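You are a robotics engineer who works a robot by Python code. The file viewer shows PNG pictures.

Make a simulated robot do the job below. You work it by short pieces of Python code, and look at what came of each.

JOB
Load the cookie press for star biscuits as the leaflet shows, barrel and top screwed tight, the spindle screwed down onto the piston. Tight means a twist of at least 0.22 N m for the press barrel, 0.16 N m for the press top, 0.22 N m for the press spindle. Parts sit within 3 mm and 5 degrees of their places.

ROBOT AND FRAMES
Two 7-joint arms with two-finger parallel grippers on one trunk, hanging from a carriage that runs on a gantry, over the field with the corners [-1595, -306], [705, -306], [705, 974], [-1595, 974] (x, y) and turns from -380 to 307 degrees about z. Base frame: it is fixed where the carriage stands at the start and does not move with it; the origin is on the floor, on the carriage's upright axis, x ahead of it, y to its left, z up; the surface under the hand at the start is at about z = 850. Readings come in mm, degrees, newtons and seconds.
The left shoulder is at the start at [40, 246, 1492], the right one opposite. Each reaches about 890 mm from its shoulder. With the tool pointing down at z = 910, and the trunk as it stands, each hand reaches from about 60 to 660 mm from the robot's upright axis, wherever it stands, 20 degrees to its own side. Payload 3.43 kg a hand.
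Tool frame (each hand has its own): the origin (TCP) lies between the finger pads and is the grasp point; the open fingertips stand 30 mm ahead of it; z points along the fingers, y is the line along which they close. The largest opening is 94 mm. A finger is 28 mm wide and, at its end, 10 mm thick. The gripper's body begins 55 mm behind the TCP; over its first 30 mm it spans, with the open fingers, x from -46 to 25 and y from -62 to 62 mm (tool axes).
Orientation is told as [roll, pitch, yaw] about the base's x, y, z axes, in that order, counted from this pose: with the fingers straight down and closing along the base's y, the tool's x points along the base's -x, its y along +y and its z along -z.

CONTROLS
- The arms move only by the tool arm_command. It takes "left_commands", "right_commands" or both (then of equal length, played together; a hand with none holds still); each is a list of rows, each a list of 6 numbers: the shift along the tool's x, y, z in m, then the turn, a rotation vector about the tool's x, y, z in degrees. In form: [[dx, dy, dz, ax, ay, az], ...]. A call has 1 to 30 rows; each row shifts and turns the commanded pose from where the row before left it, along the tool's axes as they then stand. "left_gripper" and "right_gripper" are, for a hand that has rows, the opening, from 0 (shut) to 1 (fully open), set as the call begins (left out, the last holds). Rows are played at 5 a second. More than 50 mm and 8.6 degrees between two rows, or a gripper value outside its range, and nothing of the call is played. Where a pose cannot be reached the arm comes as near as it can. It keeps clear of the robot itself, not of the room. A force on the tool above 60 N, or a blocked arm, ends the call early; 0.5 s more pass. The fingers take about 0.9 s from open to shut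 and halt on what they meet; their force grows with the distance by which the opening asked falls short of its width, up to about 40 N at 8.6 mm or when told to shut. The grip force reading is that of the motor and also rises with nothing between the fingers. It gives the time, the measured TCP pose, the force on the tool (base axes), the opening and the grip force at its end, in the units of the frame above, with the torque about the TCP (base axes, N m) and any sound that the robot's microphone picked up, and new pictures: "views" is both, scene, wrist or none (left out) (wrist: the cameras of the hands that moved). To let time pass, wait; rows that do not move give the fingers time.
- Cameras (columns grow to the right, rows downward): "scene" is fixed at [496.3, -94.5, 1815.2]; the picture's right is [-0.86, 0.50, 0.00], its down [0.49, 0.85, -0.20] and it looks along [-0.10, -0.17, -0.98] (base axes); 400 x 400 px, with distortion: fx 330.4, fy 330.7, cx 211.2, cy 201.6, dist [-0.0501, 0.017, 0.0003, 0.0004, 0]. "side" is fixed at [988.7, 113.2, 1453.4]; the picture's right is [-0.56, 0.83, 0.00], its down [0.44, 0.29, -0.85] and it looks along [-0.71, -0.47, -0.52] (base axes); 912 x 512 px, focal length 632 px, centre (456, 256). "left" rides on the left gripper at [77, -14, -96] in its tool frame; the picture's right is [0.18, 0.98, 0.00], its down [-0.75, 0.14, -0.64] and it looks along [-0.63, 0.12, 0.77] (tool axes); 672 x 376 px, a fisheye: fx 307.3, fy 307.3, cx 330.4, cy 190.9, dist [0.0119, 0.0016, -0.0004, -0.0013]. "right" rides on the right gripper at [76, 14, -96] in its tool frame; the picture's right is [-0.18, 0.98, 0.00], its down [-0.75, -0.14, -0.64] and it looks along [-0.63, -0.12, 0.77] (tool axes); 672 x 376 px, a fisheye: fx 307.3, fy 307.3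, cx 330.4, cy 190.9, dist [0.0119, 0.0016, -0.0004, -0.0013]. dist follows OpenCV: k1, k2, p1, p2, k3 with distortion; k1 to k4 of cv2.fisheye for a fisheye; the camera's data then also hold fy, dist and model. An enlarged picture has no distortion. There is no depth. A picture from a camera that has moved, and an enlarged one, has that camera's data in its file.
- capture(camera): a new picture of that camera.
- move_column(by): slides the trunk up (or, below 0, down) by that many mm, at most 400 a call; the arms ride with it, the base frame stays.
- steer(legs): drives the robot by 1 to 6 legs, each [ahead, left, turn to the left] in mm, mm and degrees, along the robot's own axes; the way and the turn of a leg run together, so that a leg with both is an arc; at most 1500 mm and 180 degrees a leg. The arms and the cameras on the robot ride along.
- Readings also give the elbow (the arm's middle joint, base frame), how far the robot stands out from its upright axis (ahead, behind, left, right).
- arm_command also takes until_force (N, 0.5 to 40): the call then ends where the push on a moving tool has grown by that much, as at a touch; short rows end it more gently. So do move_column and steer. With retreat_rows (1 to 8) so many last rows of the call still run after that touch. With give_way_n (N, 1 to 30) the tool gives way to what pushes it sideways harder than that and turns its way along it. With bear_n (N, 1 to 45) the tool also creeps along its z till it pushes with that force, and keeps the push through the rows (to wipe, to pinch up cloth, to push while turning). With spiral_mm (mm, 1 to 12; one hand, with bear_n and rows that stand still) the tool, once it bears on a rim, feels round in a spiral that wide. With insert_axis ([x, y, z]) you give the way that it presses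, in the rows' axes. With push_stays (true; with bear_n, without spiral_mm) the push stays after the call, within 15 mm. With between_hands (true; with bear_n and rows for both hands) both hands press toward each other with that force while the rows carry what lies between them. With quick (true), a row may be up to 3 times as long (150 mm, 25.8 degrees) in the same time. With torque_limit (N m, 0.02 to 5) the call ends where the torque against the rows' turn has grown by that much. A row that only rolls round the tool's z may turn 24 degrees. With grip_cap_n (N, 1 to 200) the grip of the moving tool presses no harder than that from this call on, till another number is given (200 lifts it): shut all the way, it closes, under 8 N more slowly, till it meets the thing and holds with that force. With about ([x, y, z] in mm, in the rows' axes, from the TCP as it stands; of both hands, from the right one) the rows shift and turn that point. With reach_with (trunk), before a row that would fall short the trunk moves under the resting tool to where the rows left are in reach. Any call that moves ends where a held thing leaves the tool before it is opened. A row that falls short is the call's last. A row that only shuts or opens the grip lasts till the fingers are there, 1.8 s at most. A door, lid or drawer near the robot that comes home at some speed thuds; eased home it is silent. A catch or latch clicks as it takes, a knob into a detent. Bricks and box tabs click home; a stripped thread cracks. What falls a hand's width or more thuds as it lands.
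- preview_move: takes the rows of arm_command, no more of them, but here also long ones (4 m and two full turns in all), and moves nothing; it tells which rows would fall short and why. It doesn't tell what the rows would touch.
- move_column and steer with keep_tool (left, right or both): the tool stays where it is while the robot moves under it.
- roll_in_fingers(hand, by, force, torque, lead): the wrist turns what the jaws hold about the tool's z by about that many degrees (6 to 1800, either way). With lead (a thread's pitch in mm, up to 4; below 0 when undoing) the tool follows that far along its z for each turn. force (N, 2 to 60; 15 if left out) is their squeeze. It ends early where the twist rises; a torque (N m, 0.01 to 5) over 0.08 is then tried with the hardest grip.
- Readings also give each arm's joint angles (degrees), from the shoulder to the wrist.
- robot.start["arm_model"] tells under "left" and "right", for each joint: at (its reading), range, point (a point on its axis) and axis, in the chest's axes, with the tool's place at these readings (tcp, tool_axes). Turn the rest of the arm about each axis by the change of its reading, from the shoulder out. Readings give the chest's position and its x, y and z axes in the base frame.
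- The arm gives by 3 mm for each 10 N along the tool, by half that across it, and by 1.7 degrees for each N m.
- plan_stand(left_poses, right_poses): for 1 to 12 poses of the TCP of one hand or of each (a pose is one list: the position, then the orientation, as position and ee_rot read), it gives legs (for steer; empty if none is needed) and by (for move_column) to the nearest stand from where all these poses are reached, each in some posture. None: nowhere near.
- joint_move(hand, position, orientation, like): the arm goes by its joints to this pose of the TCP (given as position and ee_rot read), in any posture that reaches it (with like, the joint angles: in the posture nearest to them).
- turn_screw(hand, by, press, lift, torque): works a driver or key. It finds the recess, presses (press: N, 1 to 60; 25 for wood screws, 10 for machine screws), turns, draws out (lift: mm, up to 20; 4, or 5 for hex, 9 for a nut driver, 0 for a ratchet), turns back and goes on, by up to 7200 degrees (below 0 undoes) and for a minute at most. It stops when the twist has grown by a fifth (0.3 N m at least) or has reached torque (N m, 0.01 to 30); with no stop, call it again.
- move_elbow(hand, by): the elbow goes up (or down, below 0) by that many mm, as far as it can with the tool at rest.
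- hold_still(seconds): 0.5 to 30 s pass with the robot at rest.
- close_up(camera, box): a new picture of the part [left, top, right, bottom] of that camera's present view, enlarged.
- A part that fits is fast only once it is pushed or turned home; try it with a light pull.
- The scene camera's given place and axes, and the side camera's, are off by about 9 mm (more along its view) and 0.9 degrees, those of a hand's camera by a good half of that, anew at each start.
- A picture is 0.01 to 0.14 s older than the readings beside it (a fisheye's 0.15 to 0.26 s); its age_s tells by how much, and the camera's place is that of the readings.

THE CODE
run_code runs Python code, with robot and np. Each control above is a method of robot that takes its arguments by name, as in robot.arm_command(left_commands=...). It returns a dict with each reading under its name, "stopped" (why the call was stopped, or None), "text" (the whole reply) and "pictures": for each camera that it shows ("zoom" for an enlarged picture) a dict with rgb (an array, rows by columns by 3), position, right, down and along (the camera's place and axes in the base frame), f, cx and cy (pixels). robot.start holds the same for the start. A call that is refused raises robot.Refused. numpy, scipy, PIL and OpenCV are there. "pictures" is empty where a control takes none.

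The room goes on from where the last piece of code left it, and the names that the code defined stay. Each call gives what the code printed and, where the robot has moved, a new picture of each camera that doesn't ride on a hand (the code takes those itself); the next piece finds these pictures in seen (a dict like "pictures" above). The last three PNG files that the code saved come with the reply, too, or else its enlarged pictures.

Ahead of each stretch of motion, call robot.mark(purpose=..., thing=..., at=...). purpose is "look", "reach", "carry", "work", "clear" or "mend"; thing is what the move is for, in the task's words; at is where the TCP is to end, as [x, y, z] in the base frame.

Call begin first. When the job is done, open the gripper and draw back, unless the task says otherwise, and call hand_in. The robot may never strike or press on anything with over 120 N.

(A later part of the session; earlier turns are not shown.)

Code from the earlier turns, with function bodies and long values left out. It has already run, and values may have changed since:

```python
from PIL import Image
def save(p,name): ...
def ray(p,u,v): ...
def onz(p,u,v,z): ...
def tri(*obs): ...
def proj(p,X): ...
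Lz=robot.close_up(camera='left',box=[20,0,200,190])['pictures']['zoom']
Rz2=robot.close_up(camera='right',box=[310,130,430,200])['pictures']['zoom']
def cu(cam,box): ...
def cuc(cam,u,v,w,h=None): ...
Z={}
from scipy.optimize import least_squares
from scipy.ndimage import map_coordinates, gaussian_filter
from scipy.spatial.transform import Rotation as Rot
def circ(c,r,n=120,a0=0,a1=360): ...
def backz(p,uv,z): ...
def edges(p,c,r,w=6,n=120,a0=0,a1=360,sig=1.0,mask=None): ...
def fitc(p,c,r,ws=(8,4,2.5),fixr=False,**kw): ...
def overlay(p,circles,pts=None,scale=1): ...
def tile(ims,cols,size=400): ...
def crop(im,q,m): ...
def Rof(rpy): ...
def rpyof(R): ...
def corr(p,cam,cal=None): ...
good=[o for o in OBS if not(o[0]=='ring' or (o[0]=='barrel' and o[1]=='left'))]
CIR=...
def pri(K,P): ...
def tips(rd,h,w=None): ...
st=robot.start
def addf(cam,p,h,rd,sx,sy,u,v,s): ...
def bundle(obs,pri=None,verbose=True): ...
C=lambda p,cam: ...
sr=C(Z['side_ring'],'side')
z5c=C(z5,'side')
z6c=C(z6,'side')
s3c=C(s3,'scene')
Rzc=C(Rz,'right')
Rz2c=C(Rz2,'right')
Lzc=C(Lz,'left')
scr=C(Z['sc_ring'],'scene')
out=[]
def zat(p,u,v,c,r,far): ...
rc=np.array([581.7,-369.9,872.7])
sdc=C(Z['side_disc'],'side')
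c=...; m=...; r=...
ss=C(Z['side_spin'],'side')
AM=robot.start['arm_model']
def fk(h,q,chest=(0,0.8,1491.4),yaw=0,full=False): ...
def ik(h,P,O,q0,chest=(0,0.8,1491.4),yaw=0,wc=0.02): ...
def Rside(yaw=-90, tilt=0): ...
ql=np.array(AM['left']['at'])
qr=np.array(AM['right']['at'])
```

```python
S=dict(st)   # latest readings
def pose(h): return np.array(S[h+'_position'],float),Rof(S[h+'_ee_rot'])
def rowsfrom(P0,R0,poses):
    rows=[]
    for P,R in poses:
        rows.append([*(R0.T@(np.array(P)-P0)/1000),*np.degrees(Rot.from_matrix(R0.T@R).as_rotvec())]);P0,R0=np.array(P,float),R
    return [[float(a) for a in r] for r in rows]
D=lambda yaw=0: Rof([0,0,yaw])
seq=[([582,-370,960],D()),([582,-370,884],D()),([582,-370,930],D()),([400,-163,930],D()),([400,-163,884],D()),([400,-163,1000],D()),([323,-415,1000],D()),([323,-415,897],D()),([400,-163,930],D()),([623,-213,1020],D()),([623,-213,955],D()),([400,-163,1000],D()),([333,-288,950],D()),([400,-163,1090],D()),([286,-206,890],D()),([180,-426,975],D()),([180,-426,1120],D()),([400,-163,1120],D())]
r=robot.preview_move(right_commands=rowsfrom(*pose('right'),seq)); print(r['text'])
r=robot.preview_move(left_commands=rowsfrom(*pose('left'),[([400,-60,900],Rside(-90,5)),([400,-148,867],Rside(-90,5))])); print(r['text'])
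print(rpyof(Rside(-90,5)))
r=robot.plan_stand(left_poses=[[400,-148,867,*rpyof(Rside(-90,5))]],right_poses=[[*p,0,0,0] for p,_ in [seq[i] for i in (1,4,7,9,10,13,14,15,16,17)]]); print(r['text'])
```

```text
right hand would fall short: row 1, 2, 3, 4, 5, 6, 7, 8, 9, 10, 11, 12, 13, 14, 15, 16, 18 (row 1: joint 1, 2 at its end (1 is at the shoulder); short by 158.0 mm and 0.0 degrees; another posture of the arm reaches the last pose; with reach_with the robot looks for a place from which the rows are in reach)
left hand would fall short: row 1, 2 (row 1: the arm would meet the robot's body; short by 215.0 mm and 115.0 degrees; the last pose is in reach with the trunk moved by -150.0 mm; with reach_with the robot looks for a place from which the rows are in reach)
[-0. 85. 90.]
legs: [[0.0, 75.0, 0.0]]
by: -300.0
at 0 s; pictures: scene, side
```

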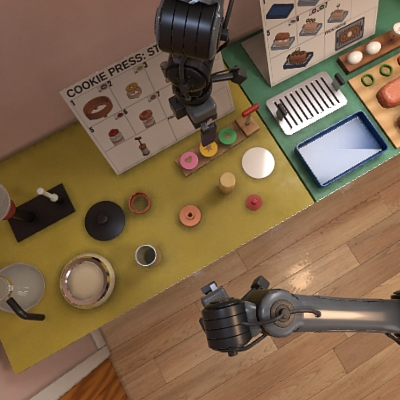

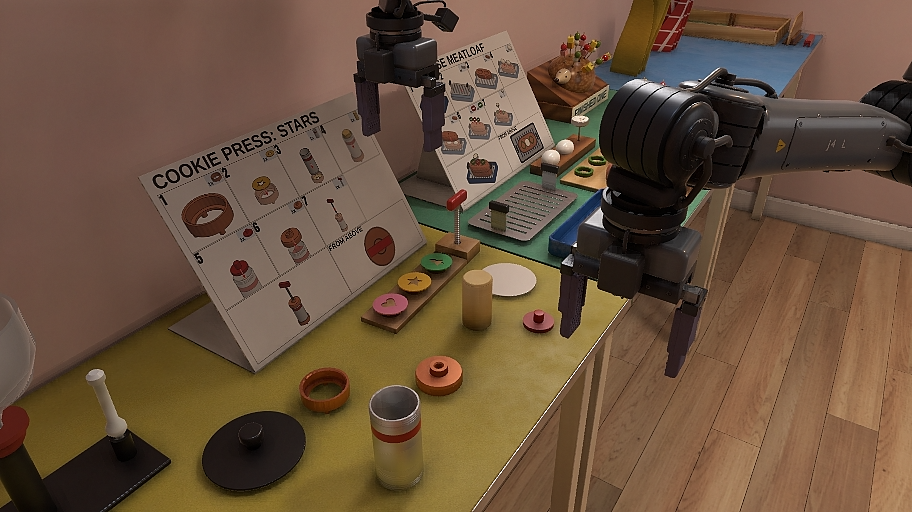

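```python
import time
def fkj(h,q,chest,yaw):
    m=AM[h];R=np.eye(3);t=np.zeros(3);pts=[];ax=[]
    for i in range(7):
        a=np.array(m['axis'][i]);a=a/np.linalg.norm(a);p=np.array(m['point'][i]);pts.append(R@p+t);ax.append(R@a)
        th=np.radians(q[i]-m['at'][i]);K=np.array([[0,-a[2],a[1]],[a[2],0,-a[0]],[-a[1],a[0],0]])
        Ri=np.eye(3)+np.sin(th)*K+(1-np.cos(th))*K@K
        t=R@(p-Ri@p)+t;R=R@Ri
    c,s=np.cos(np.radians(yaw)),np.sin(np.radians(yaw));Z_=np.array([[c,-s,0],[s,c,0],[0,0,1]])
    P=R@np.array(m['tcp'])+t;pts=np.array(pts);ax=np.array(ax)
    J=np.vstack([Z_@np.cross(ax,P-pts).T*np.pi/180,Z_@ax.T*3])
    return Z_@P+chest,Z_@R@np.array(m['tool_axes']).T,J,pts@Z_.T+chest
def ik2(h,P,O,q0,chest,yaw,it=60,ns=0.5):
    rg=np.array(AM[h]['range']);mid=rg.mean(1);hw=(rg[:,1]-rg[:,0])/2;q=np.array(q0,float);chest=np.array(chest,float)
    for k in range(it):
        p,o,J,pts=fkj(h,q,chest,yaw)
        e=np.concatenate([P-p,3*np.degrees(Rot.from_matrix(O@o.T).as_rotvec())]);n=np.linalg.norm(e)
        if n>60:e*=60/n
        Ji=J.T@np.linalg.inv(J@J.T+.05*np.eye(6))
        g=-((q-mid)/hw)**3*20*ns;g[6]*=.2
        q=np.clip(q+Ji@e+(np.eye(7)-Ji@J)@g,rg[:,0],rg[:,1])
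    p,o,J,pts=fkj(h,q,chest,yaw)
    e=np.linalg.norm(np.concatenate([P-p,3*np.degrees(Rot.from_matrix(O@o.T).as_rotvec())]))
    mg=np.minimum(q-rg[:,0],rg[:,1]-q)
    return q,e,mg,pts[3],np.linalg.svd(J)[1][-1]
RP={'W':[400,-163,955],'ring':[582,-370,884],'Wlo':[400,-163,884],'disc':[323,-415,897],'barrel':[623,-213,955],'barrelhi':[623,-213,1010],'piston':[286,-206,893],'Whi':[400,-163,1120],'spin':[180,-426,975],'spinhi':[180,-426,1110]}
for ch,yw in[((0,0,1360),0),((50,50,1340),0),((50,100,1340),-15),((150,150,1340),-30),((250,200,1340),-50),((400,230,1340),-90)]:
    print(ch,yw)
    for q0 in([30,30,-40,80,0,-80,0],[30,30,-40,80,0,80,0]):
        qw,e,mg,el,sv=ik2('right',np.array(RP['W']),D(yw),q0,ch,yw)
        for nm,P in RP.items():
            q,e,mg,el,sv=ik2('right',np.array(P),D(yw),qw,ch,yw); print('  R',nm,q.round(0),round(e,1),mg[:6].min().round(0),el.round(0),round(sv,2))
        break
    for q0 in([30,10,-40,60,-40,20,150],[30,10,-90,60,10,30,-140]):
        q,e,mg,el,sv=ik2('left',np.array([400,-148,867]),Rside(-90,5),q0,ch,yw); print('  L',q.round(0),round(e,1),mg.min().round(0),el.round(0),round(sv,2))
```

```text
(0, 0, 1360) 0
  R W [   3.   10.  -24.  115.   24. -115.    2.] 3.9 0.0 [  88. -291. 1026.] 1.42
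  R ring [ 29.   6.   8.  64.  17. -94. -27.] 0.1 21.0 [ 232. -285. 1082.] 1.68
  R Wlo [  -0.    7.  -23.  106.   26. -104.   -2.] 0.1 11.0 [  66. -276. 1022.] 1.28
  R disc [ -12.    5.   18.  114.   30. -107.  -46.] 0.1 8.0 [  -1. -285. 1024.] 1.22
  R barrel [  36.   -1.   -8.   65.   18. -102.  -11.] 0.1 13.0 [ 266. -234. 1106.] 1.68
  R barrelhi [  39.    0.  -10.   70.   19. -109.  -10.] 0.1 6.0 [ 275. -242. 1114.] 1.81
  R piston [ -19.   17.  -23.  126.   34. -103.   -5.] 0.1 12.0 [ -39. -335. 1041.] 0.94
  R Whi [  23.    9.  -23.  129.   20. -115.    8.] 149.6 0.0 [ 197. -288. 1061.] 1.23
  R spin [ -31.    0.   30.  139.   36. -115.  -59.] 6.4 0.0 [-111. -263. 1056.] 1.07
  R spinhi [ -16.    8.   44.  144.   19. -115.  -53.] 139.4 0.0 [ -28. -316. 1034.] 1.05
  L [ 23.   3. -45.  52. -52.  24. 172.] 5.2 0.0 [ 191.  244. 1055.] 0.88
  L [  34.   13.  -82.   62.  -13.   36. -152.] 0.1 20.0 [ 234.  291. 1084.] 1.22
(50, 50, 1340) 0
  R W [  -5.   14.  -18.  127.   25. -115.   -2.] 19.6 0.0 [  89. -271. 1008.] 1.24
  R ring [  22.    9.   12.   77.   20. -100.  -34.] 0.1 15.0 [ 243. -255. 1042.] 1.73
  R Wlo [  -9.   12.  -19.  118.   30. -107.   -8.] 0.1 8.0 [  65. -259. 1006.] 1.16
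  R disc [ -15.    3.   30.  119.   30. -110.  -56.] 0.1 5.0 [  32. -230. 1006.] 1.24
  R barrel [  28.    4.   -6.   82.   19. -110.  -15.] 0.1 5.0 [ 275. -218. 1055.] 1.87
  R barrelhi [  31.    5.   -6.   86.   16. -115.  -12.] 11.8 0.0 [ 289. -223. 1065.] 1.92
  R piston [ -30.   20.  -16.  135.   39. -103.  -15.] 0.1 9.0 [ -47. -302. 1047.] 0.82
  R Whi [  23.   18.  -19.  144.   25. -115.    4.] 211.4 0.0 [ 244. -294. 1053.] 1.03
  R spin [ -25.   -6.   49.  139.   30. -115.  -74.] 28.4 0.0 [ -37. -184. 1024.] 1.07
  R spinhi [  -8.    9.   64.  144.   12. -115.  -69.] 174.0 0.0 [  57. -279. 1012.] 1.06
  L [ 14.   1. -43.  63. -50.  13. 172.] 6.5 0.0 [ 195.  278. 1017.] 1.15
  L [  30.   11.  -81.   70.  -12.   26. -154.] 0.0 18.0 [ 265.  332. 1050.] 1.37
(50, 100, 1340) -15
  R W [   5.    9.  -23.  116.   22. -115.    3.] 17.6 0.0 [  72. -203. 1007.] 1.41
  R ring [ 39.   3.   4.  52.  13. -91. -18.] 0.1 24.0 [ 250. -231. 1098.] 1.33
  R Wlo [   1.    8.  -23.  108.   26. -108.   -1.] 0.1 7.0 [  52. -189. 1003.] 1.34
  R disc [   0.    8.   17.  105.   24. -109.  -40.] 0.1 6.0 [  41. -211. 1006.] 1.46
  R barrel [  40.   -5.  -11.   61.   17. -102.   -4.] 0.1 13.0 [ 268. -175. 1103.] 1.57
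  R barrelhi [  43.   -4.  -13.   66.   19. -110.   -5.] 0.1 5.0 [ 276. -183. 1113.] 1.7
  R piston [ -17.   16.  -17.  126.   33. -108.  -10.] 0.1 7.0 [ -61. -211. 1017.] 1.05
  R Whi [  27.    9.  -23.  129.   20. -115.    8.] 169.1 0.0 [ 187. -233. 1053.] 1.23
  R spin [ -12.    5.   36.  128.   20. -115.  -52.] 35.3 0.0 [ -30. -183. 1006.] 1.27
  R spinhi [   4.   20.   40.  141.   13. -115.  -47.] 187.2 0.0 [  34. -287. 1030.] 1.11
  L [  7.   2. -33.  70. -43.  10. 172.] 5.9 0.0 [ 216.  307. 1006.] 1.31
  L [  26.   17.  -77.   75.   -2.   20. -151.] 0.0 21.0 [ 318.  356. 1044.] 1.47
(150, 150, 1340) -30
  R W [   2.   11.  -28.  121.   22. -115.    8.] 19.4 0.0 [  71. -147. 1006.] 1.33
  R ring [ 38.  -1.  -3.  54.  12. -92.  -9.] 0.1 22.0 [ 269. -191. 1093.] 1.4
  R Wlo [  -2.   10.  -28.  113.   26. -108.    3.] 0.1 7.0 [  53. -129. 1003.] 1.26
  R disc [   5.    8.   13.  101.   23. -108.  -35.] 0.1 7.0 [  84. -160. 1009.] 1.51
  R barrel [  35.   -8.  -20.   69.   19. -105.    3.] 0.1 10.0 [ 277. -139. 1083.] 1.77
  R barrelhi [  38.   -7.  -22.   74.   21. -113.    3.] 0.1 2.0 [ 286. -151. 1093.] 1.87
  R piston [ -19.   16.  -16.  127.   34. -107.  -11.] 0.1 8.0 [ -50. -119. 1020.] 1.02
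  R Whi [  27.   10.  -28.  135.   22. -115.   13.] 186.8 0.0 [ 191. -211. 1052.] 1.13
  R spin [  -4.    8.   33.  120.   17. -115.  -47.] 32.8 0.0 [  32. -140. 1006.] 1.4
  R spinhi [  10.   19.   35.  131.   11. -115.  -43.] 161.5 0.0 [  69. -235. 1036.] 1.26
  L [ -8.   4. -35.  85. -24.   8. 172.] 3.7 0.0 [ 293.  361. 1001.] 1.56
  L [  15.   20.  -77.   86.   14.   10. -157.] 0.0 15.0 [ 429.  372. 1023.] 1.59
(250, 200, 1340) -50
  R W [   4.   10.  -32.  119.   22. -115.   12.] 18.7 0.0 [  88.  -54. 1006.] 1.36
  R ring [ 46.  -8.  -9.  40.  -4. -86.  16.] 0.1 15.0 [ 296. -154. 1128.] 0.96
  R Wlo [  -0.    9.  -32.  111.   25. -108.    8.] 0.1 7.0 [  76.  -32. 1003.] 1.29
  R disc [  17.    6.    3.   87.   20. -105.  -25.] 0.1 10.0 [ 139. -113. 1027.] 1.66
  R barrel [  34.  -15.  -28.   68.   18. -105.   13.] 0.1 8.0 [ 294.  -81. 1086.] 1.71
  R barrelhi [  37.  -14.  -30.   73.   21. -113.   12.] 0.1 2.0 [ 301.  -94. 1097.] 1.81
  R piston [ -12.   14.  -16.  122.   31. -109.  -11.] 0.1 6.0 [   5.   -3. 1010.] 1.14
  R Whi [  28.    8.  -32.  133.   22. -115.   16.] 180.4 0.0 [ 182. -146. 1053.] 1.17
  R spin [  11.   12.   21.  104.   14. -115.  -35.] 17.9 0.0 [  84. -109. 1022.] 1.67
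  R spinhi [  24.   17.   21.  113.    8. -115.  -31.] 116.6 0.0 [ 102. -179. 1059.] 1.55
  L [-15.   4. -42.  89.   2.  10. 172.] 3.7 0.0 [ 423.  382. 1007.] 1.62
  L [   4.   16.  -75.   87.   34.    4. -164.] 0.1 8.0 [ 535.  342. 1007.] 1.57
(400, 230, 1340) -90
  R W [  14.   -0.  -43.  105.   20. -115.   25.] 9.1 0.0 [ 178.   88. 1016.] 1.61
  R ring [ 67. -23. -16.   2.  -1. -63.  39.] 176.4 0.0 [ 294. -106. 1247.] 0.24
  R Wlo [   9.   -1.  -43.   98.   21. -106.   22.] 0.1 9.0 [ 180.  113. 1010.] 1.51
  R disc [ 46. -11. -10.  41.  -7. -88.  22.] 0.1 12.0 [ 222.  -70. 1131.] 0.98
  R barrel [  31.  -23.  -42.   58.    6. -101.   44.] 100.6 0.0 [ 305.   13. 1092.] 1.45
  R barrelhi [  34.  -23.  -45.   63.   16. -108.   37.] 103.0 0.0 [ 306.    1. 1101.] 1.56
  R piston [   8.    4.  -28.  101.   24. -108.    5.] 0.1 7.0 [ 146.  114. 1008.] 1.47
  R Whi [  31.   -6.  -41.  117.   20. -115.   28.] 138.1 0.0 [ 209.   -5. 1067.] 1.45
  R spin [  44.   -1.   -6.   58.   14. -103.   -9.] 0.1 12.0 [ 165.  -68. 1119.] 1.48
  R spinhi [  52.    0.   -8.   67.   13. -115.   -7.] 18.1 0.0 [ 156.  -96. 1156.] 1.71
  L [-24.  -7. -39.  87.  37.  21. 172.] 6.6 0.0 [ 585.  302. 1025.] 1.48
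  L [ -12.    2.  -58.   84.   59.   11. -172.] 2.2 0.0 [ 631.  247. 1005.] 1.41
at 0 s; pictures: none, as the robot has not moved
```

```python
from scipy.optimize import minimize
def best(h,P,O,q0,chest,yaw):
    rg=np.array(AM[h]['range']);chest=np.array(chest,float)
    def con(x):
        p,o,J,_=fkj(h,x[:7],chest,yaw);return np.concatenate([p-P,3*np.degrees(Rot.from_matrix(o@O.T).as_rotvec())])/10
    def jac(x): return np.hstack([fkj(h,x[:7],chest,yaw)[2],np.zeros((6,1))])/10
    n=6 if h=='right' else 7
    A=np.vstack([np.hstack([np.eye(7)[:n],-np.ones((n,1))]),np.hstack([-np.eye(7)[:n],-np.ones((n,1))])]);b=np.concatenate([-rg[:n,0],rg[:n,1]])
    r=minimize(lambda x:-x[7],np.r_[q0,0],jac=lambda x:np.r_[np.zeros(7),-1],constraints=[{'type':'eq','fun':con,'jac':jac},{'type':'ineq','fun':lambda x:A@x+b,'jac':lambda x:A}],method='SLSQP',options={'maxiter':60,'ftol':1e-2})
    ok=np.linalg.norm(con(r.x))<.3
    return r.x[:7],(r.x[7] if ok else -99),fkj(h,r.x[:7],chest,yaw)[3][3]
t0=time.time();res=[]
RP['Whi']=[400,-163,1100];RP['spinhi']=[180,-426,1090]
for cz in(1470,1420,1370):
  for cx,cy,yw in[(0,0,0),(80,0,0),(150,0,0),(80,80,0),(100,80,-20),(200,80,-20),(200,150,-40),(280,150,-40)]:
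    ch=(cx,cy,cz);m=[]
    for nm,P in RP.items():
        m.append(best('right',np.array(P),D(yw),np.array([20,60,-50,100,-20,-60,60.]),ch,yw)[1])
    l=best('left',np.array([400,-148,867]),Rside(-90,5),np.array([30,10,-90,60,10,30,-140.]),ch,yw)[1]
    print(ch,yw,np.round(m),round(l))
print(list(RP),time.time()-t0)
```

```text
(0, 0, 1470) 0 [-48.  31. -50.   1.  21. -99. -44.  23.  17.   1.] -99
(80, 0, 1470) 0 [-67.  37. -47.   1. -99.  27.  28.  15.   9.  -4.] 25
(150, 0, 1470) 0 [  22.   32.   34.   25.   29.   27.   19. -163.   14.   -6.] 30
(80, 80, 1470) 0 [30. 42. 28. 46. 26. 27. 28. 13.  9. -4.] -99
(100, 80, 1470) -20 [ 18.  27. -48.   2. -99.  10. -45. -29.  30.   6.] 31
(200, 80, 1470) -20 [  21.   35.  -49.    1.   -5.   26.   24. -165.   12.   -2.] 30
(200, 150, 1470) -40 [ 18. -99. -48.  32.  13. -99. -43. -31.  33.  17.] 30
(280, 150, 1470) -40 [  20.   10.  -47.    5.   16.   13.   11. -148.   36.    9.] 24
(0, 0, 1420) 0 [ 26.  38.  29.  36. -99.  12.  29.  23.  10.  -5.] 26
(80, 0, 1420) 0 [ 9. 27. 22. 31. 27. 25. 21. 10.  3. -9.] 34
(150, 0, 1420) 0 [-24. -10.  25.  20.  27.  25. -46. -22.   0. -11.] 33
(80, 80, 1420) 0 [24. 31. 31. 38. 27. 24. 21.  8.  3. -9.] 21
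(100, 80, 1420) -20 [ 10.  24.  21.  34.  19.  24.  28. -20.  20.  -1.] 38
(200, 80, 1420) -20 [ -26.   27.   24.   36.   26.   19.   19. -119.    6.   -7.] 34
(200, 150, 1420) -40 [  -19.   -99.    21.   -13.   -99. -2093.    30.   -22.    27.    10.] 35
(280, 150, 1420) -40 [ 22. -99.  23.  34.  14.   6.  24.   5.  28.   1.] 30
(0, 0, 1370) 0 [ 24.  28.  27.  30.  -1. -15.  22.  -8.   3. -10.] 35
(80, 0, 1370) 0 [ 20. -17.  14.  23.  25.  23.  13. -26.  -3. -13.] 37
(150, 0, 1370) 0 [   2.   29.  -26.   14.   25.   17.    7. -118.   -5.  -15.] 32
(80, 80, 1370) 0 [  18.   -7.   27.   20.   25.   22.   13. -163.   -3.  -13.] 28
(100, 80, 1370) -20 [  2.  23. -11.  29.  24.  22.  20. -28.   9.  -8.] 38
(200, 80, 1370) -20 [   2.   28.  -18.   29.  -20. -157.   10.   -5.   -0.  -12.] 31
(200, 150, 1370) -40 [-29. -99.  13.  28. -99.   6.  23. -42.  20.   3.] 33
(280, 150, 1370) -40 [ 16. -99. -17.  29.   7. -60.  15.  -2.  12.  -7.] 27
['W', 'ring', 'Wlo', 'disc', 'barrel', 'barrelhi', 'piston', 'Whi', 'spin', 'spinhi'] 15.63115930557251
at 0 s; pictures: none, as the robot has not moved
```

```python
def solve_free(h,P,O,q,chest,yaw,it=40):
    q=np.array(q,float)
    for k in range(it):
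        p,o,J,pts=fkj(h,q,chest,yaw)
        e=np.concatenate([P-p,3*np.degrees(Rot.from_matrix(O@o.T).as_rotvec())]);n=np.linalg.norm(e)
        if n<.2: return q,True,J,pts
        if n>50:e*=50/n
        q=q+J.T@np.linalg.solve(J@J.T+.02*np.eye(6),e)
    return q,False,J,pts
def sweep(h,P,O,q0,chest,yaw,n=40,step=6):
    chest=np.array(chest,float);rg=np.array(AM[h]['range']);P=np.array(P,float)
    q1,ok,J,pts=solve_free(h,P,O,q0,chest,yaw,80)
    if not ok: return []
    out=[]
    for sg in(1,-1):
        q=q1.copy();v=np.linalg.svd(fkj(h,q,chest,yaw)[2])[2][-1]*sg;L=[]
        for k in range(n):
            q,ok,J,pts=solve_free(h,P,O,q,chest,yaw,8)
            if not ok:break
            mg=np.minimum(q-rg[:,0],rg[:,1]-q);L.append((q.copy(),mg,pts[3]))
            if mg[:6].min()<-25:break
            w=np.linalg.svd(J)[2][-1];v=w*np.sign(w@v);q=q+v*step
        out=out[::-1]+L
    return out
def bestm(h,P,O,q0,ch,yw):
    L=sweep(h,P,O,q0,ch,yw,n=22,step=8);k=6 if h=='right' else 7
    if not L: return -99,None
    b=max(L,key=lambda a:a[1][:k].min());return b[1][:k].min(),b
RP['Whi']=[400,-163,1105];RP['spinhi']=[190,-420,1010]
t0=time.time()
for cz in(1491,1440,1390):
  for cx,cy,yw in[(0,0,0),(80,0,0),(80,60,0),(100,80,-20),(180,100,-20),(200,130,-40)]:
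    ch=(cx,cy,cz);m=[]
    for nm,P in RP.items():
        m.append(bestm('right',P,D(yw),np.array([25,40,-40,95,-10,-70,40.]),ch,yw)[0])
    l=bestm('left',[400,-148,867],Rside(-90,5),np.array([30,10,-90,60,10,30,-140.]),ch,yw)[0]
    print(ch,yw,np.round(m),round(l))
print(list(RP),time.time()-t0)
```

```text
(0, 0, 1491) 0 [21. 25. 31. 37. 27. 28. 33. -3. 15. 15.] -99
(80, 0, 1491) 0 [22. 38. 34. 43. 28. 17. 34. -3. -3. 14.] 17
(80, 60, 1491) 0 [ 23.  41.  33.  48.  30.  17.  34.  -3. -27.  12.] -99
(100, 80, 1491) -20 [ 21. -99.  32.  33.  21.  21.  34.  -3.  18.  13.] 26
(180, 100, 1491) -20 [ 23.  37.  36.  39.  24.  17.  34.  -2. -33.  13.] 23
(200, 130, 1491) -40 [ 21. -99.  32.  33.  14.  14.  34.  -3.  18.  12.] 28
(0, 0, 1440) 0 [ 13.  37.  24.  22.  28.  21.  26. -12.  13.   8.] 21
(80, 0, 1440) 0 [ 14.  31.  25.  17.  18.   9.  25. -12.  12.   7.] 31
(80, 60, 1440) 0 [ 14.  33.  26. -28.  18.   9.  21. -12.  10.   6.] 21
(100, 80, 1440) -20 [ 13.  31.  24.  22.  21.  15.  26. -12.  11.   5.] 35
(180, 100, 1440) -20 [ 15.  33.  26.  22.  17.   9.  23. -12.  11.   5.] 32
(200, 130, 1440) -40 [ 13.  21.  24.  23.  14.  10.  26. -12.  10.   4.] 33
(0, 0, 1390) 0 [  5.  31.  16.  14.  22.  10.  18. -20.   5.  -1.] 32
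(80, 0, 1390) 0 [  6.  19.  17.  16.  10.   2.  16. -22.   4.  -1.] 35
(80, 60, 1390) 0 [  6.  22.  18.  15.  10.   2.  16. -22.   4.  -2.] 29
(100, 80, 1390) -20 [  5.  31.  16.  14.  15.   9.  19. -21.   2.  -4.] 37
(180, 100, 1390) -20 [  7.  23.  18.  14.  10.   2.  15. -23.   2.  -4.] 34
(200, 130, 1390) -40 [  5.  24.  16.  15.  10.   8.  18. -21.   2.  -4.] 31
['W', 'ring', 'Wlo', 'disc', 'barrel', 'barrelhi', 'piston', 'Whi', 'spin', 'spinhi'] 19.663501739501953
at 0 s; pictures: none, as the robot has not moved
```

```python
t0=time.time()
for cz in(1260,1200,1140):
  for cx,cy,yw in[(0,0,0),(0,75,0),(60,75,0),(60,0,0),(60,100,-15),(120,120,-15)]:
    ch=(cx,cy,cz);m=[]
    for nm,P in RP.items():
        m.append(bestm('right',P,D(0),qr,ch,yw)[0])
    l=bestm('left',[400,-148,867],Rside(-90,5),np.array([30,10,-90,60,10,30,-140.]),ch,yw)[0]
    print(ch,yw,np.round(m),round(l))
print(list(RP),time.time()-t0)
```

```text
(0, 0, 1260) 0 [ -2.  -6.  -8.  20. -14. -13.  -2.   4.  -5.  -7.] 43
(0, 75, 1260) 0 [  6.  -5.  -0.  28. -10.  -7.   6.  12.   7.   5.] 34
(60, 75, 1260) 0 [ 9.  2.  2. 20. -2.  0. -3.  6.  3.  0.] 36
(60, 0, 1260) 0 [ -1.   0.  -7.  12.  -8.  -5.  -5.   7. -10. -13.] 38
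(60, 100, 1260) -15 [ -1. -13.  -7.  18. -26. -25.   3.   5.  11.  10.] 41
(120, 120, 1260) -15 [  4.  -6.  -3.  27. -10.  -8.  -0.   8.  11.   9.] 36
(0, 0, 1200) 0 [  2.  -1.  -3.  16. -13. -13.   1.   3.  -8. -76.] 45
(0, 75, 1200) 0 [11. -0.  5. 24. -7. -7.  1.  9.  5.  4.] 37
(60, 75, 1200) 0 [ 7.  8.  8. 16.  0.  2. -9.  9. -0. -1.] 39
(60, 0, 1200) 0 [  4.   5.  -2.   6.  -5.  -4.  -9.   6. -13. -14.] 40
(60, 100, 1200) -15 [  3.  -9.  -3.  26. -25. -26.   2.   4.   9.   8.] 42
(120, 120, 1200) -15 [ 8. -1.  4. 23. -8. -7. -7. 10.  8.  7.] 38
(0, 0, 1140) 0 [  4.   2.   1.  13. -13. -16.  -3.   1. -61. -56.] 42
(0, 75, 1140) 0 [12.  4.  9. 21. -7. -9. -3.  7.  4.  5.] 39
(60, 75, 1140) 0 [  6.  12.   7.  13.   2.   0. -14.  10.  -0.   0.] 41
(60, 0, 1140) 0 [  7.  10.   2.   3.  -4.  -5. -14.   5. -14. -68.] 33
(60, 100, 1140) -15 [  5.  -6.   2.  23. -26. -27.  -1.   1.   9.  10.] 34
(120, 120, 1140) -15 [  7.   3.   8.  20.  -7.  -8. -11.   8.   8.   9.] 31
['W', 'ring', 'Wlo', 'disc', 'barrel', 'barrelhi', 'piston', 'Whi', 'spin', 'spinhi'] 16.5812406539917
at 0 s; pictures: none, as the robot has not moved
```

```python
rng=np.random.default_rng(0)
def fam(h,P,O,ch,yw,N=14,top=4):
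    rg=np.array(AM[h]['range']);F=[]
    for k in range(N):
        q0=rng.uniform(rg[:,0],rg[:,1])*.85
        L=sweep(h,P,O,q0,ch,yw,n=25,step=8)
        if not L: continue
        def mm(a):
            q=(a[0]+180)%360-180;return np.minimum(q-rg[:,0],rg[:,1]-q)[:6].min()
        b=max(L,key=mm);q=(b[0]+180)%360-180
        if mm(b)>-3 and all(np.abs(q-f[1])[:6].max()>25 for f in F):F.append((mm(b),q,b[2]))
    return sorted(F,key=lambda f:-f[0])[:top]
t0=time.time()
for ch,yw in[((80,0,1450),0),((80,60,1350),0)]:
    print(ch)
    for nm in['W','Wlo','barrel','Whi','spinhi']:
        for m,q,el in fam('right',RP[nm],D(0),ch,yw,N=25): print('  ',nm,round(m),q.round(0),el.round(0))
print(time.time()-t0)
```

```text
(80, 0, 1450)
   W 26 [  77.   34. -121.  113.  -58.  -25.  166.] [ 405. -411. 1366.]
   W 16 [-16.   5. -17. 116.   2. -99.  15.] [  55. -269. 1117.]
   Wlo 30 [  63.   33. -115.  101.  -54.  -29.  153.] [ 380. -409. 1303.]
   Wlo 27 [-16.   5. -16. 105.   1. -88.  16.] [  55. -266. 1117.]
   Wlo 27 [-12.   5. -27. 101.  52. -88. -25.] [  78. -259. 1113.]
   barrel 27 [  79.   24. -117.   68.  -57.    2.  137.] [ 432. -360. 1376.]
   barrel 20 [ 26.  -1.   8.  66. -62. -95.  55.] [ 296. -246. 1159.]
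   barrel 20 [ 26.  -2. -15.  67.  61. -95. -46.] [ 293. -224. 1158.]
   barrel -1 [  92.  -22.  148.   73.   35.   16. -149.] [ 441. -135. 1436.]
   Whi 12 [  98.   37. -117.  132.  -69.   -9. -178.] [ 407. -427. 1477.]
   spinhi 9 [ 74.   3. 127. 135.  75. -37. 131.] [ 439. -290. 1341.]
   spinhi 7 [  89.  117. -137.  137.  -52.  -32.   98.] [ -18. -557. 1429.]
   spinhi 7 [ -37.  -13.   33.  137.   48. -104.  -81.] [ -58. -187. 1166.]
   spinhi 1 [-61.  39.  38. 135. -83. -39.  92.] [ -90. -473. 1307.]
(80, 60, 1350)
   W 15 [  91.   48. -120.  129.  -66.  -17.  167.] [ 366. -421. 1339.]
   W 1 [ 110.   34. -146.  130.  -44.  -12.  172.] [ 401. -363. 1425.]
   W -1 [ -15.    1.   -5.  131.   -0. -116.    5.] [  63. -191. 1015.]
   W -2 [-67. 149.  30. 130. -40. -12. 173.] [ 406. -348. 1440.]
   Wlo 24 [  80.   46. -120.  119.  -60.  -24.  158.] [ 367. -412. 1289.]
   Wlo 11 [ -18.    2.   -5.  122.    2. -104.    4.] [  43. -196. 1019.]
   barrel 23 [  95.   34. -124.   82.  -60.    8.  139.] [ 415. -355. 1360.]
   barrel 4 [  22.    1.    3.   89.    0. -111.   -3.] [ 274. -195. 1047.]
   barrel 2 [ 104.  -21.  142.   85.   44.   17. -155.] [ 439.  -82. 1406.]
   barrel -2 [  30.  -11.   29.   82.  -60. -117.   35.] [ 310. -134. 1072.]
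   Whi 3 [ 111.   53. -109.  141.  -79.    6.  177.] [ 337. -437. 1424.]
   Whi 3 [-60. 130.  60. 141. -72.   7. 177.] [ 334. -429. 1457.]
   Whi 0 [ 141.   36. -147.  142.  -47.   10.  179.] [ 320. -370. 1555.]
   spinhi 3 [ 89.  14. 108. 141.  79. -14. 116.] [ 440. -300. 1336.]
   spinhi 3 [  88.  131. -108.  141.  -76.  -14.   97.] [ -82. -460. 1348.]
15.228848218917847
at 0 s; pictures: none, as the robot has not moved
```

```python
qo=np.array([77,34,-121,113,-58,-25,-14.])
for ch,yw in[((0,0,1440),0),((0,0,1400),0),((0,50,1400),0),((60,0,1450),0),((60,40,1430),0),((60,60,1420),0),((40,60,1420),-10),((80,60,1450),-15)]:
    m=[]
    for nm,P in RP.items():
        m.append(bestm('right',P,D(180),qo,ch,yw)[0])
    l,b=bestm('left',[400,-148,867],Rside(-90,5),np.array([30,10,-90,60,10,30,-140.]),ch,yw)
    print(ch,yw,np.round(m),round(l),b[0].round(0))
print(list(RP))
ch=(60,40,1430)
for nm,P in RP.items():
    m,b=bestm('right',P,D(180),qo,ch,0); print(nm,b[0].round(0),b[2].round(0))
```

```text
(0, 0, 1440) 0 [26. 28. 30. 38. 24. 22. 31. 22. 16. 12.] 21 [  34.   -2.  -92.   29.   -1.   55. -147.]
(0, 0, 1400) 0 [25. 28. 27. 34. 23. 22. 26. 21. 11.  7.] 30 [  37.    7.  -96.   49.    4.   44. -141.]
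(0, 50, 1400) 0 [23. 29. 28. 34. 24. 22. 26. 20. 17. 13.] 22 [  36.   -1.  -91.   40.   -2.   45. -146.]
(60, 0, 1450) 0 [26. 32. 29. 38. 27. 24. 28. 15. 13.  9.] 27 [  30.    5.  -98.   44.    7.   47. -145.]
(60, 40, 1430) 0 [26. 32. 29. 38. 27. 23. 24. 12. 15. 11.] 25 [  31.    2.  -97.   45.    6.   42. -144.]
(60, 60, 1420) 0 [25. 31. 29. 38. 27. 23. 23. 11. 17. 13.] 23 [  31.    0.  -93.   46.    1.   40. -149.]
(40, 60, 1420) -10 [24. 20. 28. 34. 23. 22. 30. 22. 20. 17.] 32 [  32.    9.  -96.   52.   15.   36. -138.]
(80, 60, 1450) -15 [26. 20. 29. 37. 24. 23. 31. 21. 23. 19.] 33 [  27.   10.  -99.   50.   25.   35. -136.]
['W', 'ring', 'Wlo', 'disc', 'barrel', 'barrelhi', 'piston', 'Whi', 'spin', 'spinhi']
W [  81.   41. -121.  115.  -58.  -21.  -20.] [ 368. -406. 1370.]
ring [  71.   40. -115.   58.  -50.    6.  -67.] [ 358. -403. 1328.]
Wlo [  65.   40. -113.  103.  -55.  -27.  -31.] [ 347. -403. 1303.]
disc [ 28.  80. -76. 106. -45. -20. -74.] [ 148. -535. 1357.]
barrel [  83.   26. -120.   66.  -57.    7.  -47.] [ 411. -333. 1374.]
barrelhi [  91.   29. -124.   74.  -58.   10.  -42.] [ 410. -345. 1419.]
piston [ 39.  58. -91. 120. -58. -44. -41.] [ 229. -476. 1268.]
Whi [ 102.   45. -118.  132.  -70.   -6.   -6.] [ 356. -426. 1472.]
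spin [  82.  114. -132.  129.  -46.  -25.  -87.] [ -20. -525. 1426.]
spinhi [ 104.  126. -133.  133.  -71.  -27.  -85.] [ -72. -493. 1367.]
at 0 s; pictures: none, as the robot has not moved
```

```python
ch=np.array([0,0.8,1411.4])
m,b=bestm('right',[570,-360,1000],D(180),qo,ch,0); qa=b[0]; print(qa.round(0),m)
for s in np.linspace(0,1,11):
    P,O,J,pts=fkj('right',qr+(qa-qr)*s,ch,0); print(round(s,1),P.round(0),O[:,2].round(2),'elbow',pts[3].round(0),'wrist',pts[5].round(0))
m,b=bestm('left',[400,-40,885],Rside(-90,5),np.array([37,7,-96,49,4,44,-141.]),ch,0); qb=b[0]; print(qb.round(0),m)
for s in np.linspace(0,1,11):
    P,O,J,pts=fkj('left',ql+(qb-ql)*s,ch,0); print(round(s,1),P.round(0),O[:,2].round(2),O[:,0].round(2),'elbow',pts[3].round(0),'wrist',pts[5].round(0))
```

```text
[  90.   38. -122.   68.  -60.   12.  -57.] 23.60932151481198
0.0 [ 365. -390. 1085.] [ 0. -0. -1.] elbow [ 180. -540. 1510.] wrist [ 366. -389. 1275.]
0.1 [ 361. -458. 1083.] [ 0.03  0.01 -1.  ] elbow [ 129. -563. 1497.] wrist [ 355. -461. 1273.]
0.2 [ 347. -498. 1062.] [ 0.05  0.07 -1.  ] elbow [  90. -578. 1465.] wrist [ 338. -512. 1252.]
0.3 [ 337. -505. 1026.] [ 0.06  0.17 -0.98] elbow [  70. -584. 1421.] wrist [ 326. -537. 1213.]
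0.4 [ 339. -484.  985.] [ 0.05  0.27 -0.96] elbow [  72. -582. 1374.] wrist [ 329. -535. 1168.]
0.5 [ 354. -443.  948.] [ 0.03  0.36 -0.93] elbow [  95. -572. 1332.] wrist [ 348. -511. 1126.]
0.6 [ 379. -396.  924.] [-0.01  0.41 -0.91] elbow [ 135. -554. 1304.] wrist [ 381. -474. 1097.]
0.7 [ 412. -355.  913.] [-0.06  0.4  -0.91] elbow [ 186. -530. 1296.] wrist [ 424. -432. 1087.]
0.8 [ 454. -332.  919.] [-0.09  0.33 -0.94] elbow [ 240. -501. 1309.] wrist [ 471. -395. 1097.]
0.9 [ 506. -333.  945.] [-0.08  0.2  -0.98] elbow [ 288. -468. 1344.] wrist [ 521. -370. 1130.]
1.0 [ 570. -360. 1000.] [ 0.  0. -1.] elbow [ 324. -433. 1397.] wrist [ 570. -360. 1190.]
[  41.   22. -104.   61.   15.   46. -133.] 39.3634623197926
0.0 [ 515.  -12. 1001.] [ 0. -0. -1.] [-1.  0. -0.] elbow [ 207.  164. 1127.] wrist [ 515.  -12. 1191.]
0.1 [556. -24. 992.] [ 0.27  0.02 -0.96] [-0.9   0.36 -0.25] elbow [ 215.  180. 1127.] wrist [ 505.  -28. 1175.]
0.2 [590. -41. 989.] [ 0.51 -0.01 -0.86] [-0.62  0.68 -0.38] elbow [ 221.  197. 1128.] wrist [ 493.  -38. 1153.]
0.3 [611. -61. 988.] [ 0.68 -0.1  -0.72] [-0.24  0.9  -0.35] elbow [ 227.  214. 1129.] wrist [ 481.  -42. 1125.]
0.4 [618. -83. 986.] [ 0.79 -0.24 -0.57] [ 0.16  0.97 -0.18] elbow [ 233.  232. 1131.] wrist [ 469.  -38. 1094.]
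0.5 [ 611. -103.  979.] [ 0.81 -0.4  -0.42] [0.48 0.87 0.09] elbow [ 237.  250. 1134.] wrist [ 457.  -26. 1060.]
0.6 [ 588. -116.  967.] [ 0.75 -0.58 -0.3 ] [0.66 0.64 0.4 ] elbow [ 241.  269. 1138.] wrist [ 445.   -6. 1025.]
0.7 [ 553. -120.  949.] [ 0.63 -0.75 -0.22] [0.66 0.36 0.66] elbow [ 244.  288. 1142.] wrist [434.  22. 990.]
0.8 [ 508. -110.  927.] [ 0.45 -0.88 -0.16] [0.51 0.1  0.86] elbow [ 246.  308. 1148.] wrist [422.  57. 957.]
0.9 [455. -83. 905.] [ 0.23 -0.97 -0.12] [ 0.26 -0.06  0.96] elbow [ 247.  327. 1154.] wrist [411. 100. 927.]
1.0 [400. -40. 885.] [ 0.   -1.   -0.09] [-0.   -0.09  1.  ] elbow [ 247.  347. 1161.] wrist [400. 149. 902.]
at 0 s; pictures: none, as the robot has not moved
```

```python
def upd(r,show=True):
    for k,v in r.items():
        if k not in('pictures','text'): S[k]=v
    if show: print(r['text'])
    return r
robot.mark(purpose='reach',thing='press ring',at=[582,-370,886])
r=upd(robot.joint_move(hand='right',position=[575,-366,1075],orientation=[0,0,180],like=[float(a) for a in qa]))
```

```text
time_s: 5.4
left_position: [516.6, -12.5, 1081.3]
left_ee_rot: [0.0, 0.0, 0.0]
left_ft_force: [0.4, -0.2, -0.3]
left_wrist_torque: [0.02, 0.0, -0.03]
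left_width: 94.3
left_gripper_force: 0.2
left_joint angles: [25.8, -11.4, -30.7, 77.2, 14.8, -105.5, 18.1]
left_elbow: [205.0, 161.8, 1207.3]
right_position: [574.6, -365.8, 1074.8]
right_ee_rot: [-0.2, -0.2, -179.9]
right_ft_force: [0.3, -1.1, 0.2]
right_wrist_torque: [0.02, -0.01, -0.02]
right_width: 94.0
right_gripper_force: 0.0
right_joint angles: [88.5, 37.5, -119.9, 65.0, -61.1, 11.5, -59.2]
right_elbow: [326.1, -429.2, 1472.8]
trunk travel left (down, up): [-725.0, 56.0]
robot x, y, heading: [3.7, 0.1, 0.1]
stands out: [679.0, 94.0, 314.0, 510.0]
chest position: [-0.1, 0.8, 1491.7]
chest axes: [[1.0, 0.0, -0.0001], [0.0, 1.0, 0.0], [0.0001, 0.0, 1.0]]
at 5 s; pictures: scene, side
```

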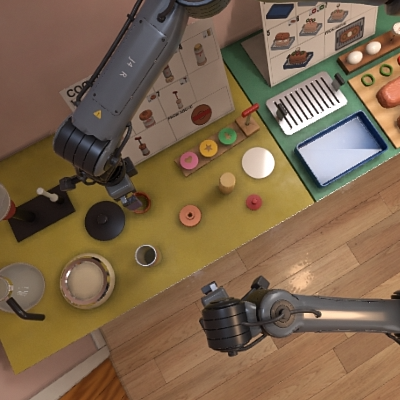

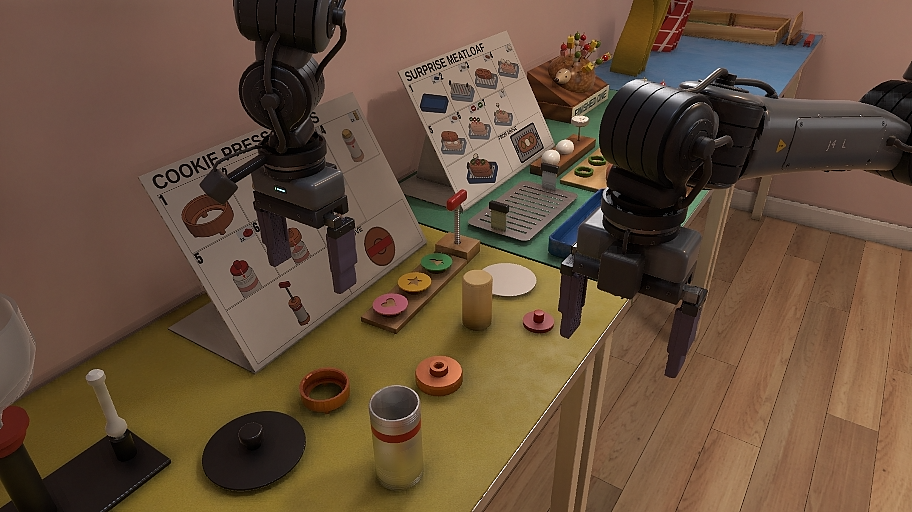

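```python
def zoomat(cam,X,r,margin=1.5,minw=None):
    p=robot.capture(camera=cam)['pictures'][cam]
    q=proj(corr(p,cam),circ(X,r,24)); lo=q.min(0);hi=q.max(0);c=(lo+hi)/2;w=(hi-lo).max()*margin
    w=max(w,minw or {'side':86,'scene':67}.get(cam,80))
    H,W=p['rgb'].shape[:2]
    if c[0]<0 or c[0]>W or c[1]<0 or c[1]>H: return None
    return cuc(cam,c[0],c[1],min(w,H))
def observe(cam,names,add=True,ws=(6,3,2),**kw):
    ims=[]
    for nm in names:
        k=np.array(CIR[nm]);p=zoomat(cam,k[:3],k[3])
        if p is None: print(nm,'out of view');continue
        pc=corr(p,cam)
        try: c,r,E,m=fitc(pc,k[:3],k[3],ws=ws,**kw)
        except Exception as e: print(nm,e);continue
        print(nm,cam,c,round(r,2),'d',c-k[:3],len(E),round(m,2))
        if add and len(E)>50 and m<.2 and abs(r-k[3])<.8: good.append((nm,cam,p,E))
        ims.append(overlay(pc,[],E))
    return ims
R1=robot.capture(camera='right')['pictures']['right']
ims=observe('right',['ring','top','heart','star','barrel','piston'],ws=(10,4,2))
Image.fromarray(tile([np.array(R1['rgb'])]+ims,3,500)).save('o.png')
```

```text
ring right [ 580.58 -370.84  872.7 ] 32.28 d [-1.12 -0.94  0.  ] 54 0.09
top right [ 470.15 -263.54  864.17] 31.87 d [-0.73  0.12  0.  ] 17 0.14
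heart right [ 392.08 -411.84  871.9 ] 27.44 d [-0.63 -1.59  0.  ] 43 0.07
star right [ 321.21 -414.89  871.88] 27.67 d [-1.49  0.65  0.  ] 26 0.13
barrel right [ 622.24 -214.08  958.73] 25.35 d [-1.16 -0.91  0.  ] 32 0.1
piston right [ 289.19 -207.44  855.81] 23.54 d [ 3.24 -0.95  0.  ] 33 0.2
at 5 s; pictures: o.png
```

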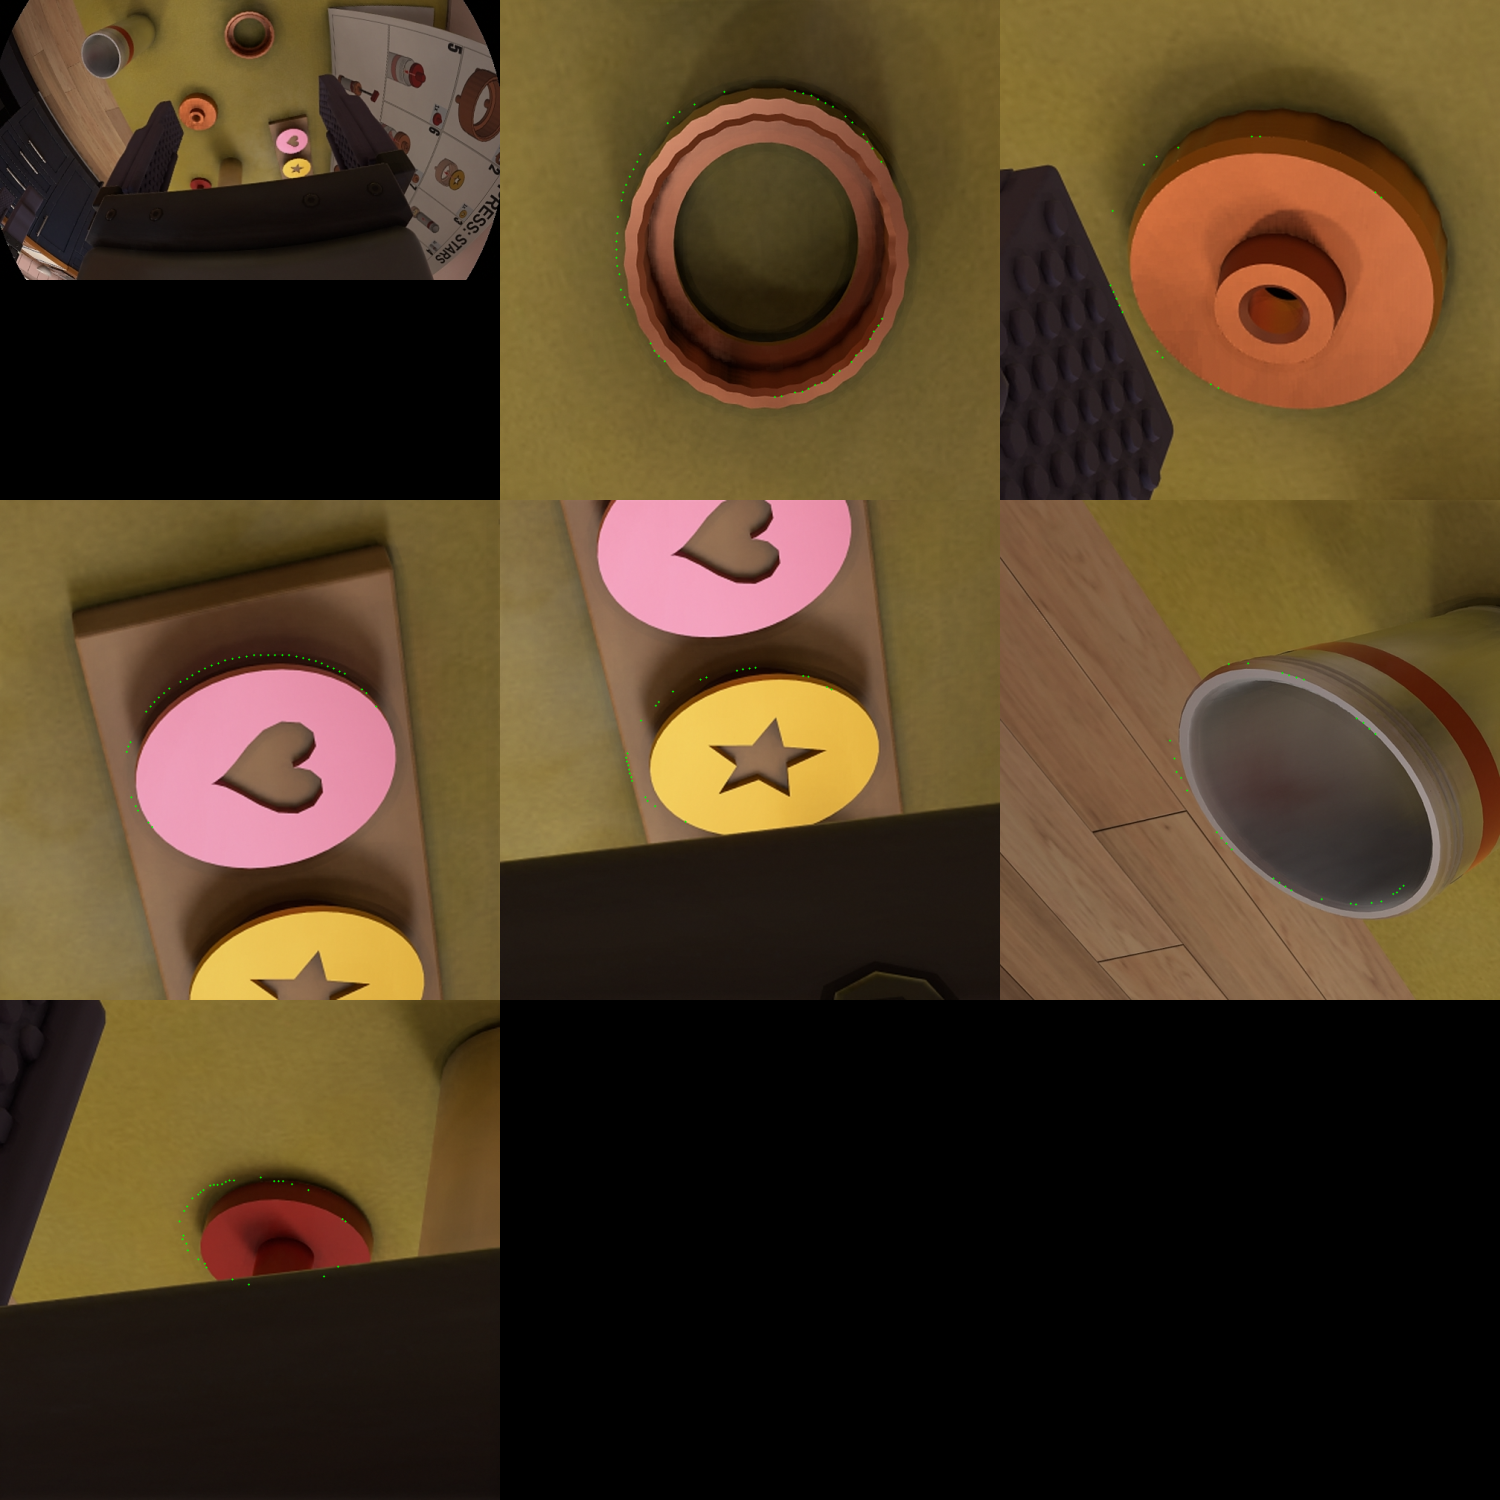

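```python
good=[o for o in good if not(o[1]=='right' and o[2]['position'][2]<1200)]
def coarse(p,c,r,rng_=6,step=.4,a0=0,a1=360,dr=(0,)):
    im=gaussian_filter(np.array(p['rgb']).astype(float),(1.5,1.5,0))
    gy,gx=np.gradient(im,axis=(0,1));H,W=im.shape[:2];bestv=-1
    P=proj(p,circ(c,r,90,a0,a1));P2=proj(p,circ(c,r,90,a0+.1,a1+.1));T=P2-P;T/=np.linalg.norm(T,axis=1)[:,None];N=np.stack([T[:,1],-T[:,0]],1)
    Jx=proj(p,circ(np.array(c)+[1,0,0],r,90,a0,a1))-P;Jy=proj(p,circ(np.array(c)+[0,1,0],r,90,a0,a1))-P;Jr=proj(p,circ(c,r+1,90,a0,a1))-P
    for d in dr:
      for dx in np.arange(-rng_,rng_+.01,step):
        for dy in np.arange(-rng_,rng_+.01,step):
            Q=np.round(P+dx*Jx+dy*Jy+d*Jr).astype(int);ok=(Q[:,0]>=0)&(Q[:,0]<W)&(Q[:,1]>=0)&(Q[:,1]<H);Q=Q[ok]
            g=np.linalg.norm(gx[Q[:,1],Q[:,0]]*N[ok,:1]+gy[Q[:,1],Q[:,0]]*N[ok,1:],axis=1);v=np.sqrt(g).sum()
            if v>bestv:bestv=v;b=(dx,dy,d)
    return np.array(c,float)+[b[0],b[1],0],r+b[2]
def observe(cam,names,add=True,rng_=6,**kw):
    ims=[]
    for nm in names:
        k=np.array(CIR[nm]);p=zoomat(cam,k[:3],k[3])
        if p is None: print(nm,'out of view');continue
        pc=corr(p,cam)
        try:
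            c,r=coarse(pc,k[:3],k[3],rng_,step=.3,dr=(-.3,0,.3),**kw); c,r,E,m=fitc(pc,c,r,ws=(4,3,2),**kw)
        except Exception as e: print(nm,e);continue
        ok=len(E)>50 and m<.2 and abs(r-k[3])<.8
        print(nm,cam,c,round(r,2),'d',c-k[:3],len(E),round(m,2),ok)
        if add and ok: good.append((nm,cam,p,E))
        LAST[nm]=(c,r,p)
        ims.append(overlay(pc,[],E))
    return ims
LAST={}
ims=observe('right',['ring','top','heart','star','barrel'])
Image.fromarray(tile(ims,3,500)).save('o.png')
```

```text
ring right [ 578.01 -372.21  872.7 ] 32.29 d [-3.69 -2.31  0.  ] 119 0.13 True
top right [ 466.34 -266.69  864.17] 31.11 d [-4.55 -3.02  0.  ] 120 0.07 True
heart right [ 387.79 -413.86  871.9 ] 27.57 d [-4.92 -3.61  0.  ] 120 0.09 True
star right [ 316.64 -419.92  871.88] 27.63 d [-6.07 -4.37  0.  ] 107 0.1 True
barrel right [ 619.57 -215.71  958.73] 24.92 d [-3.83 -2.54  0.  ] 109 0.07 True
at 5 s; pictures: o.png
```

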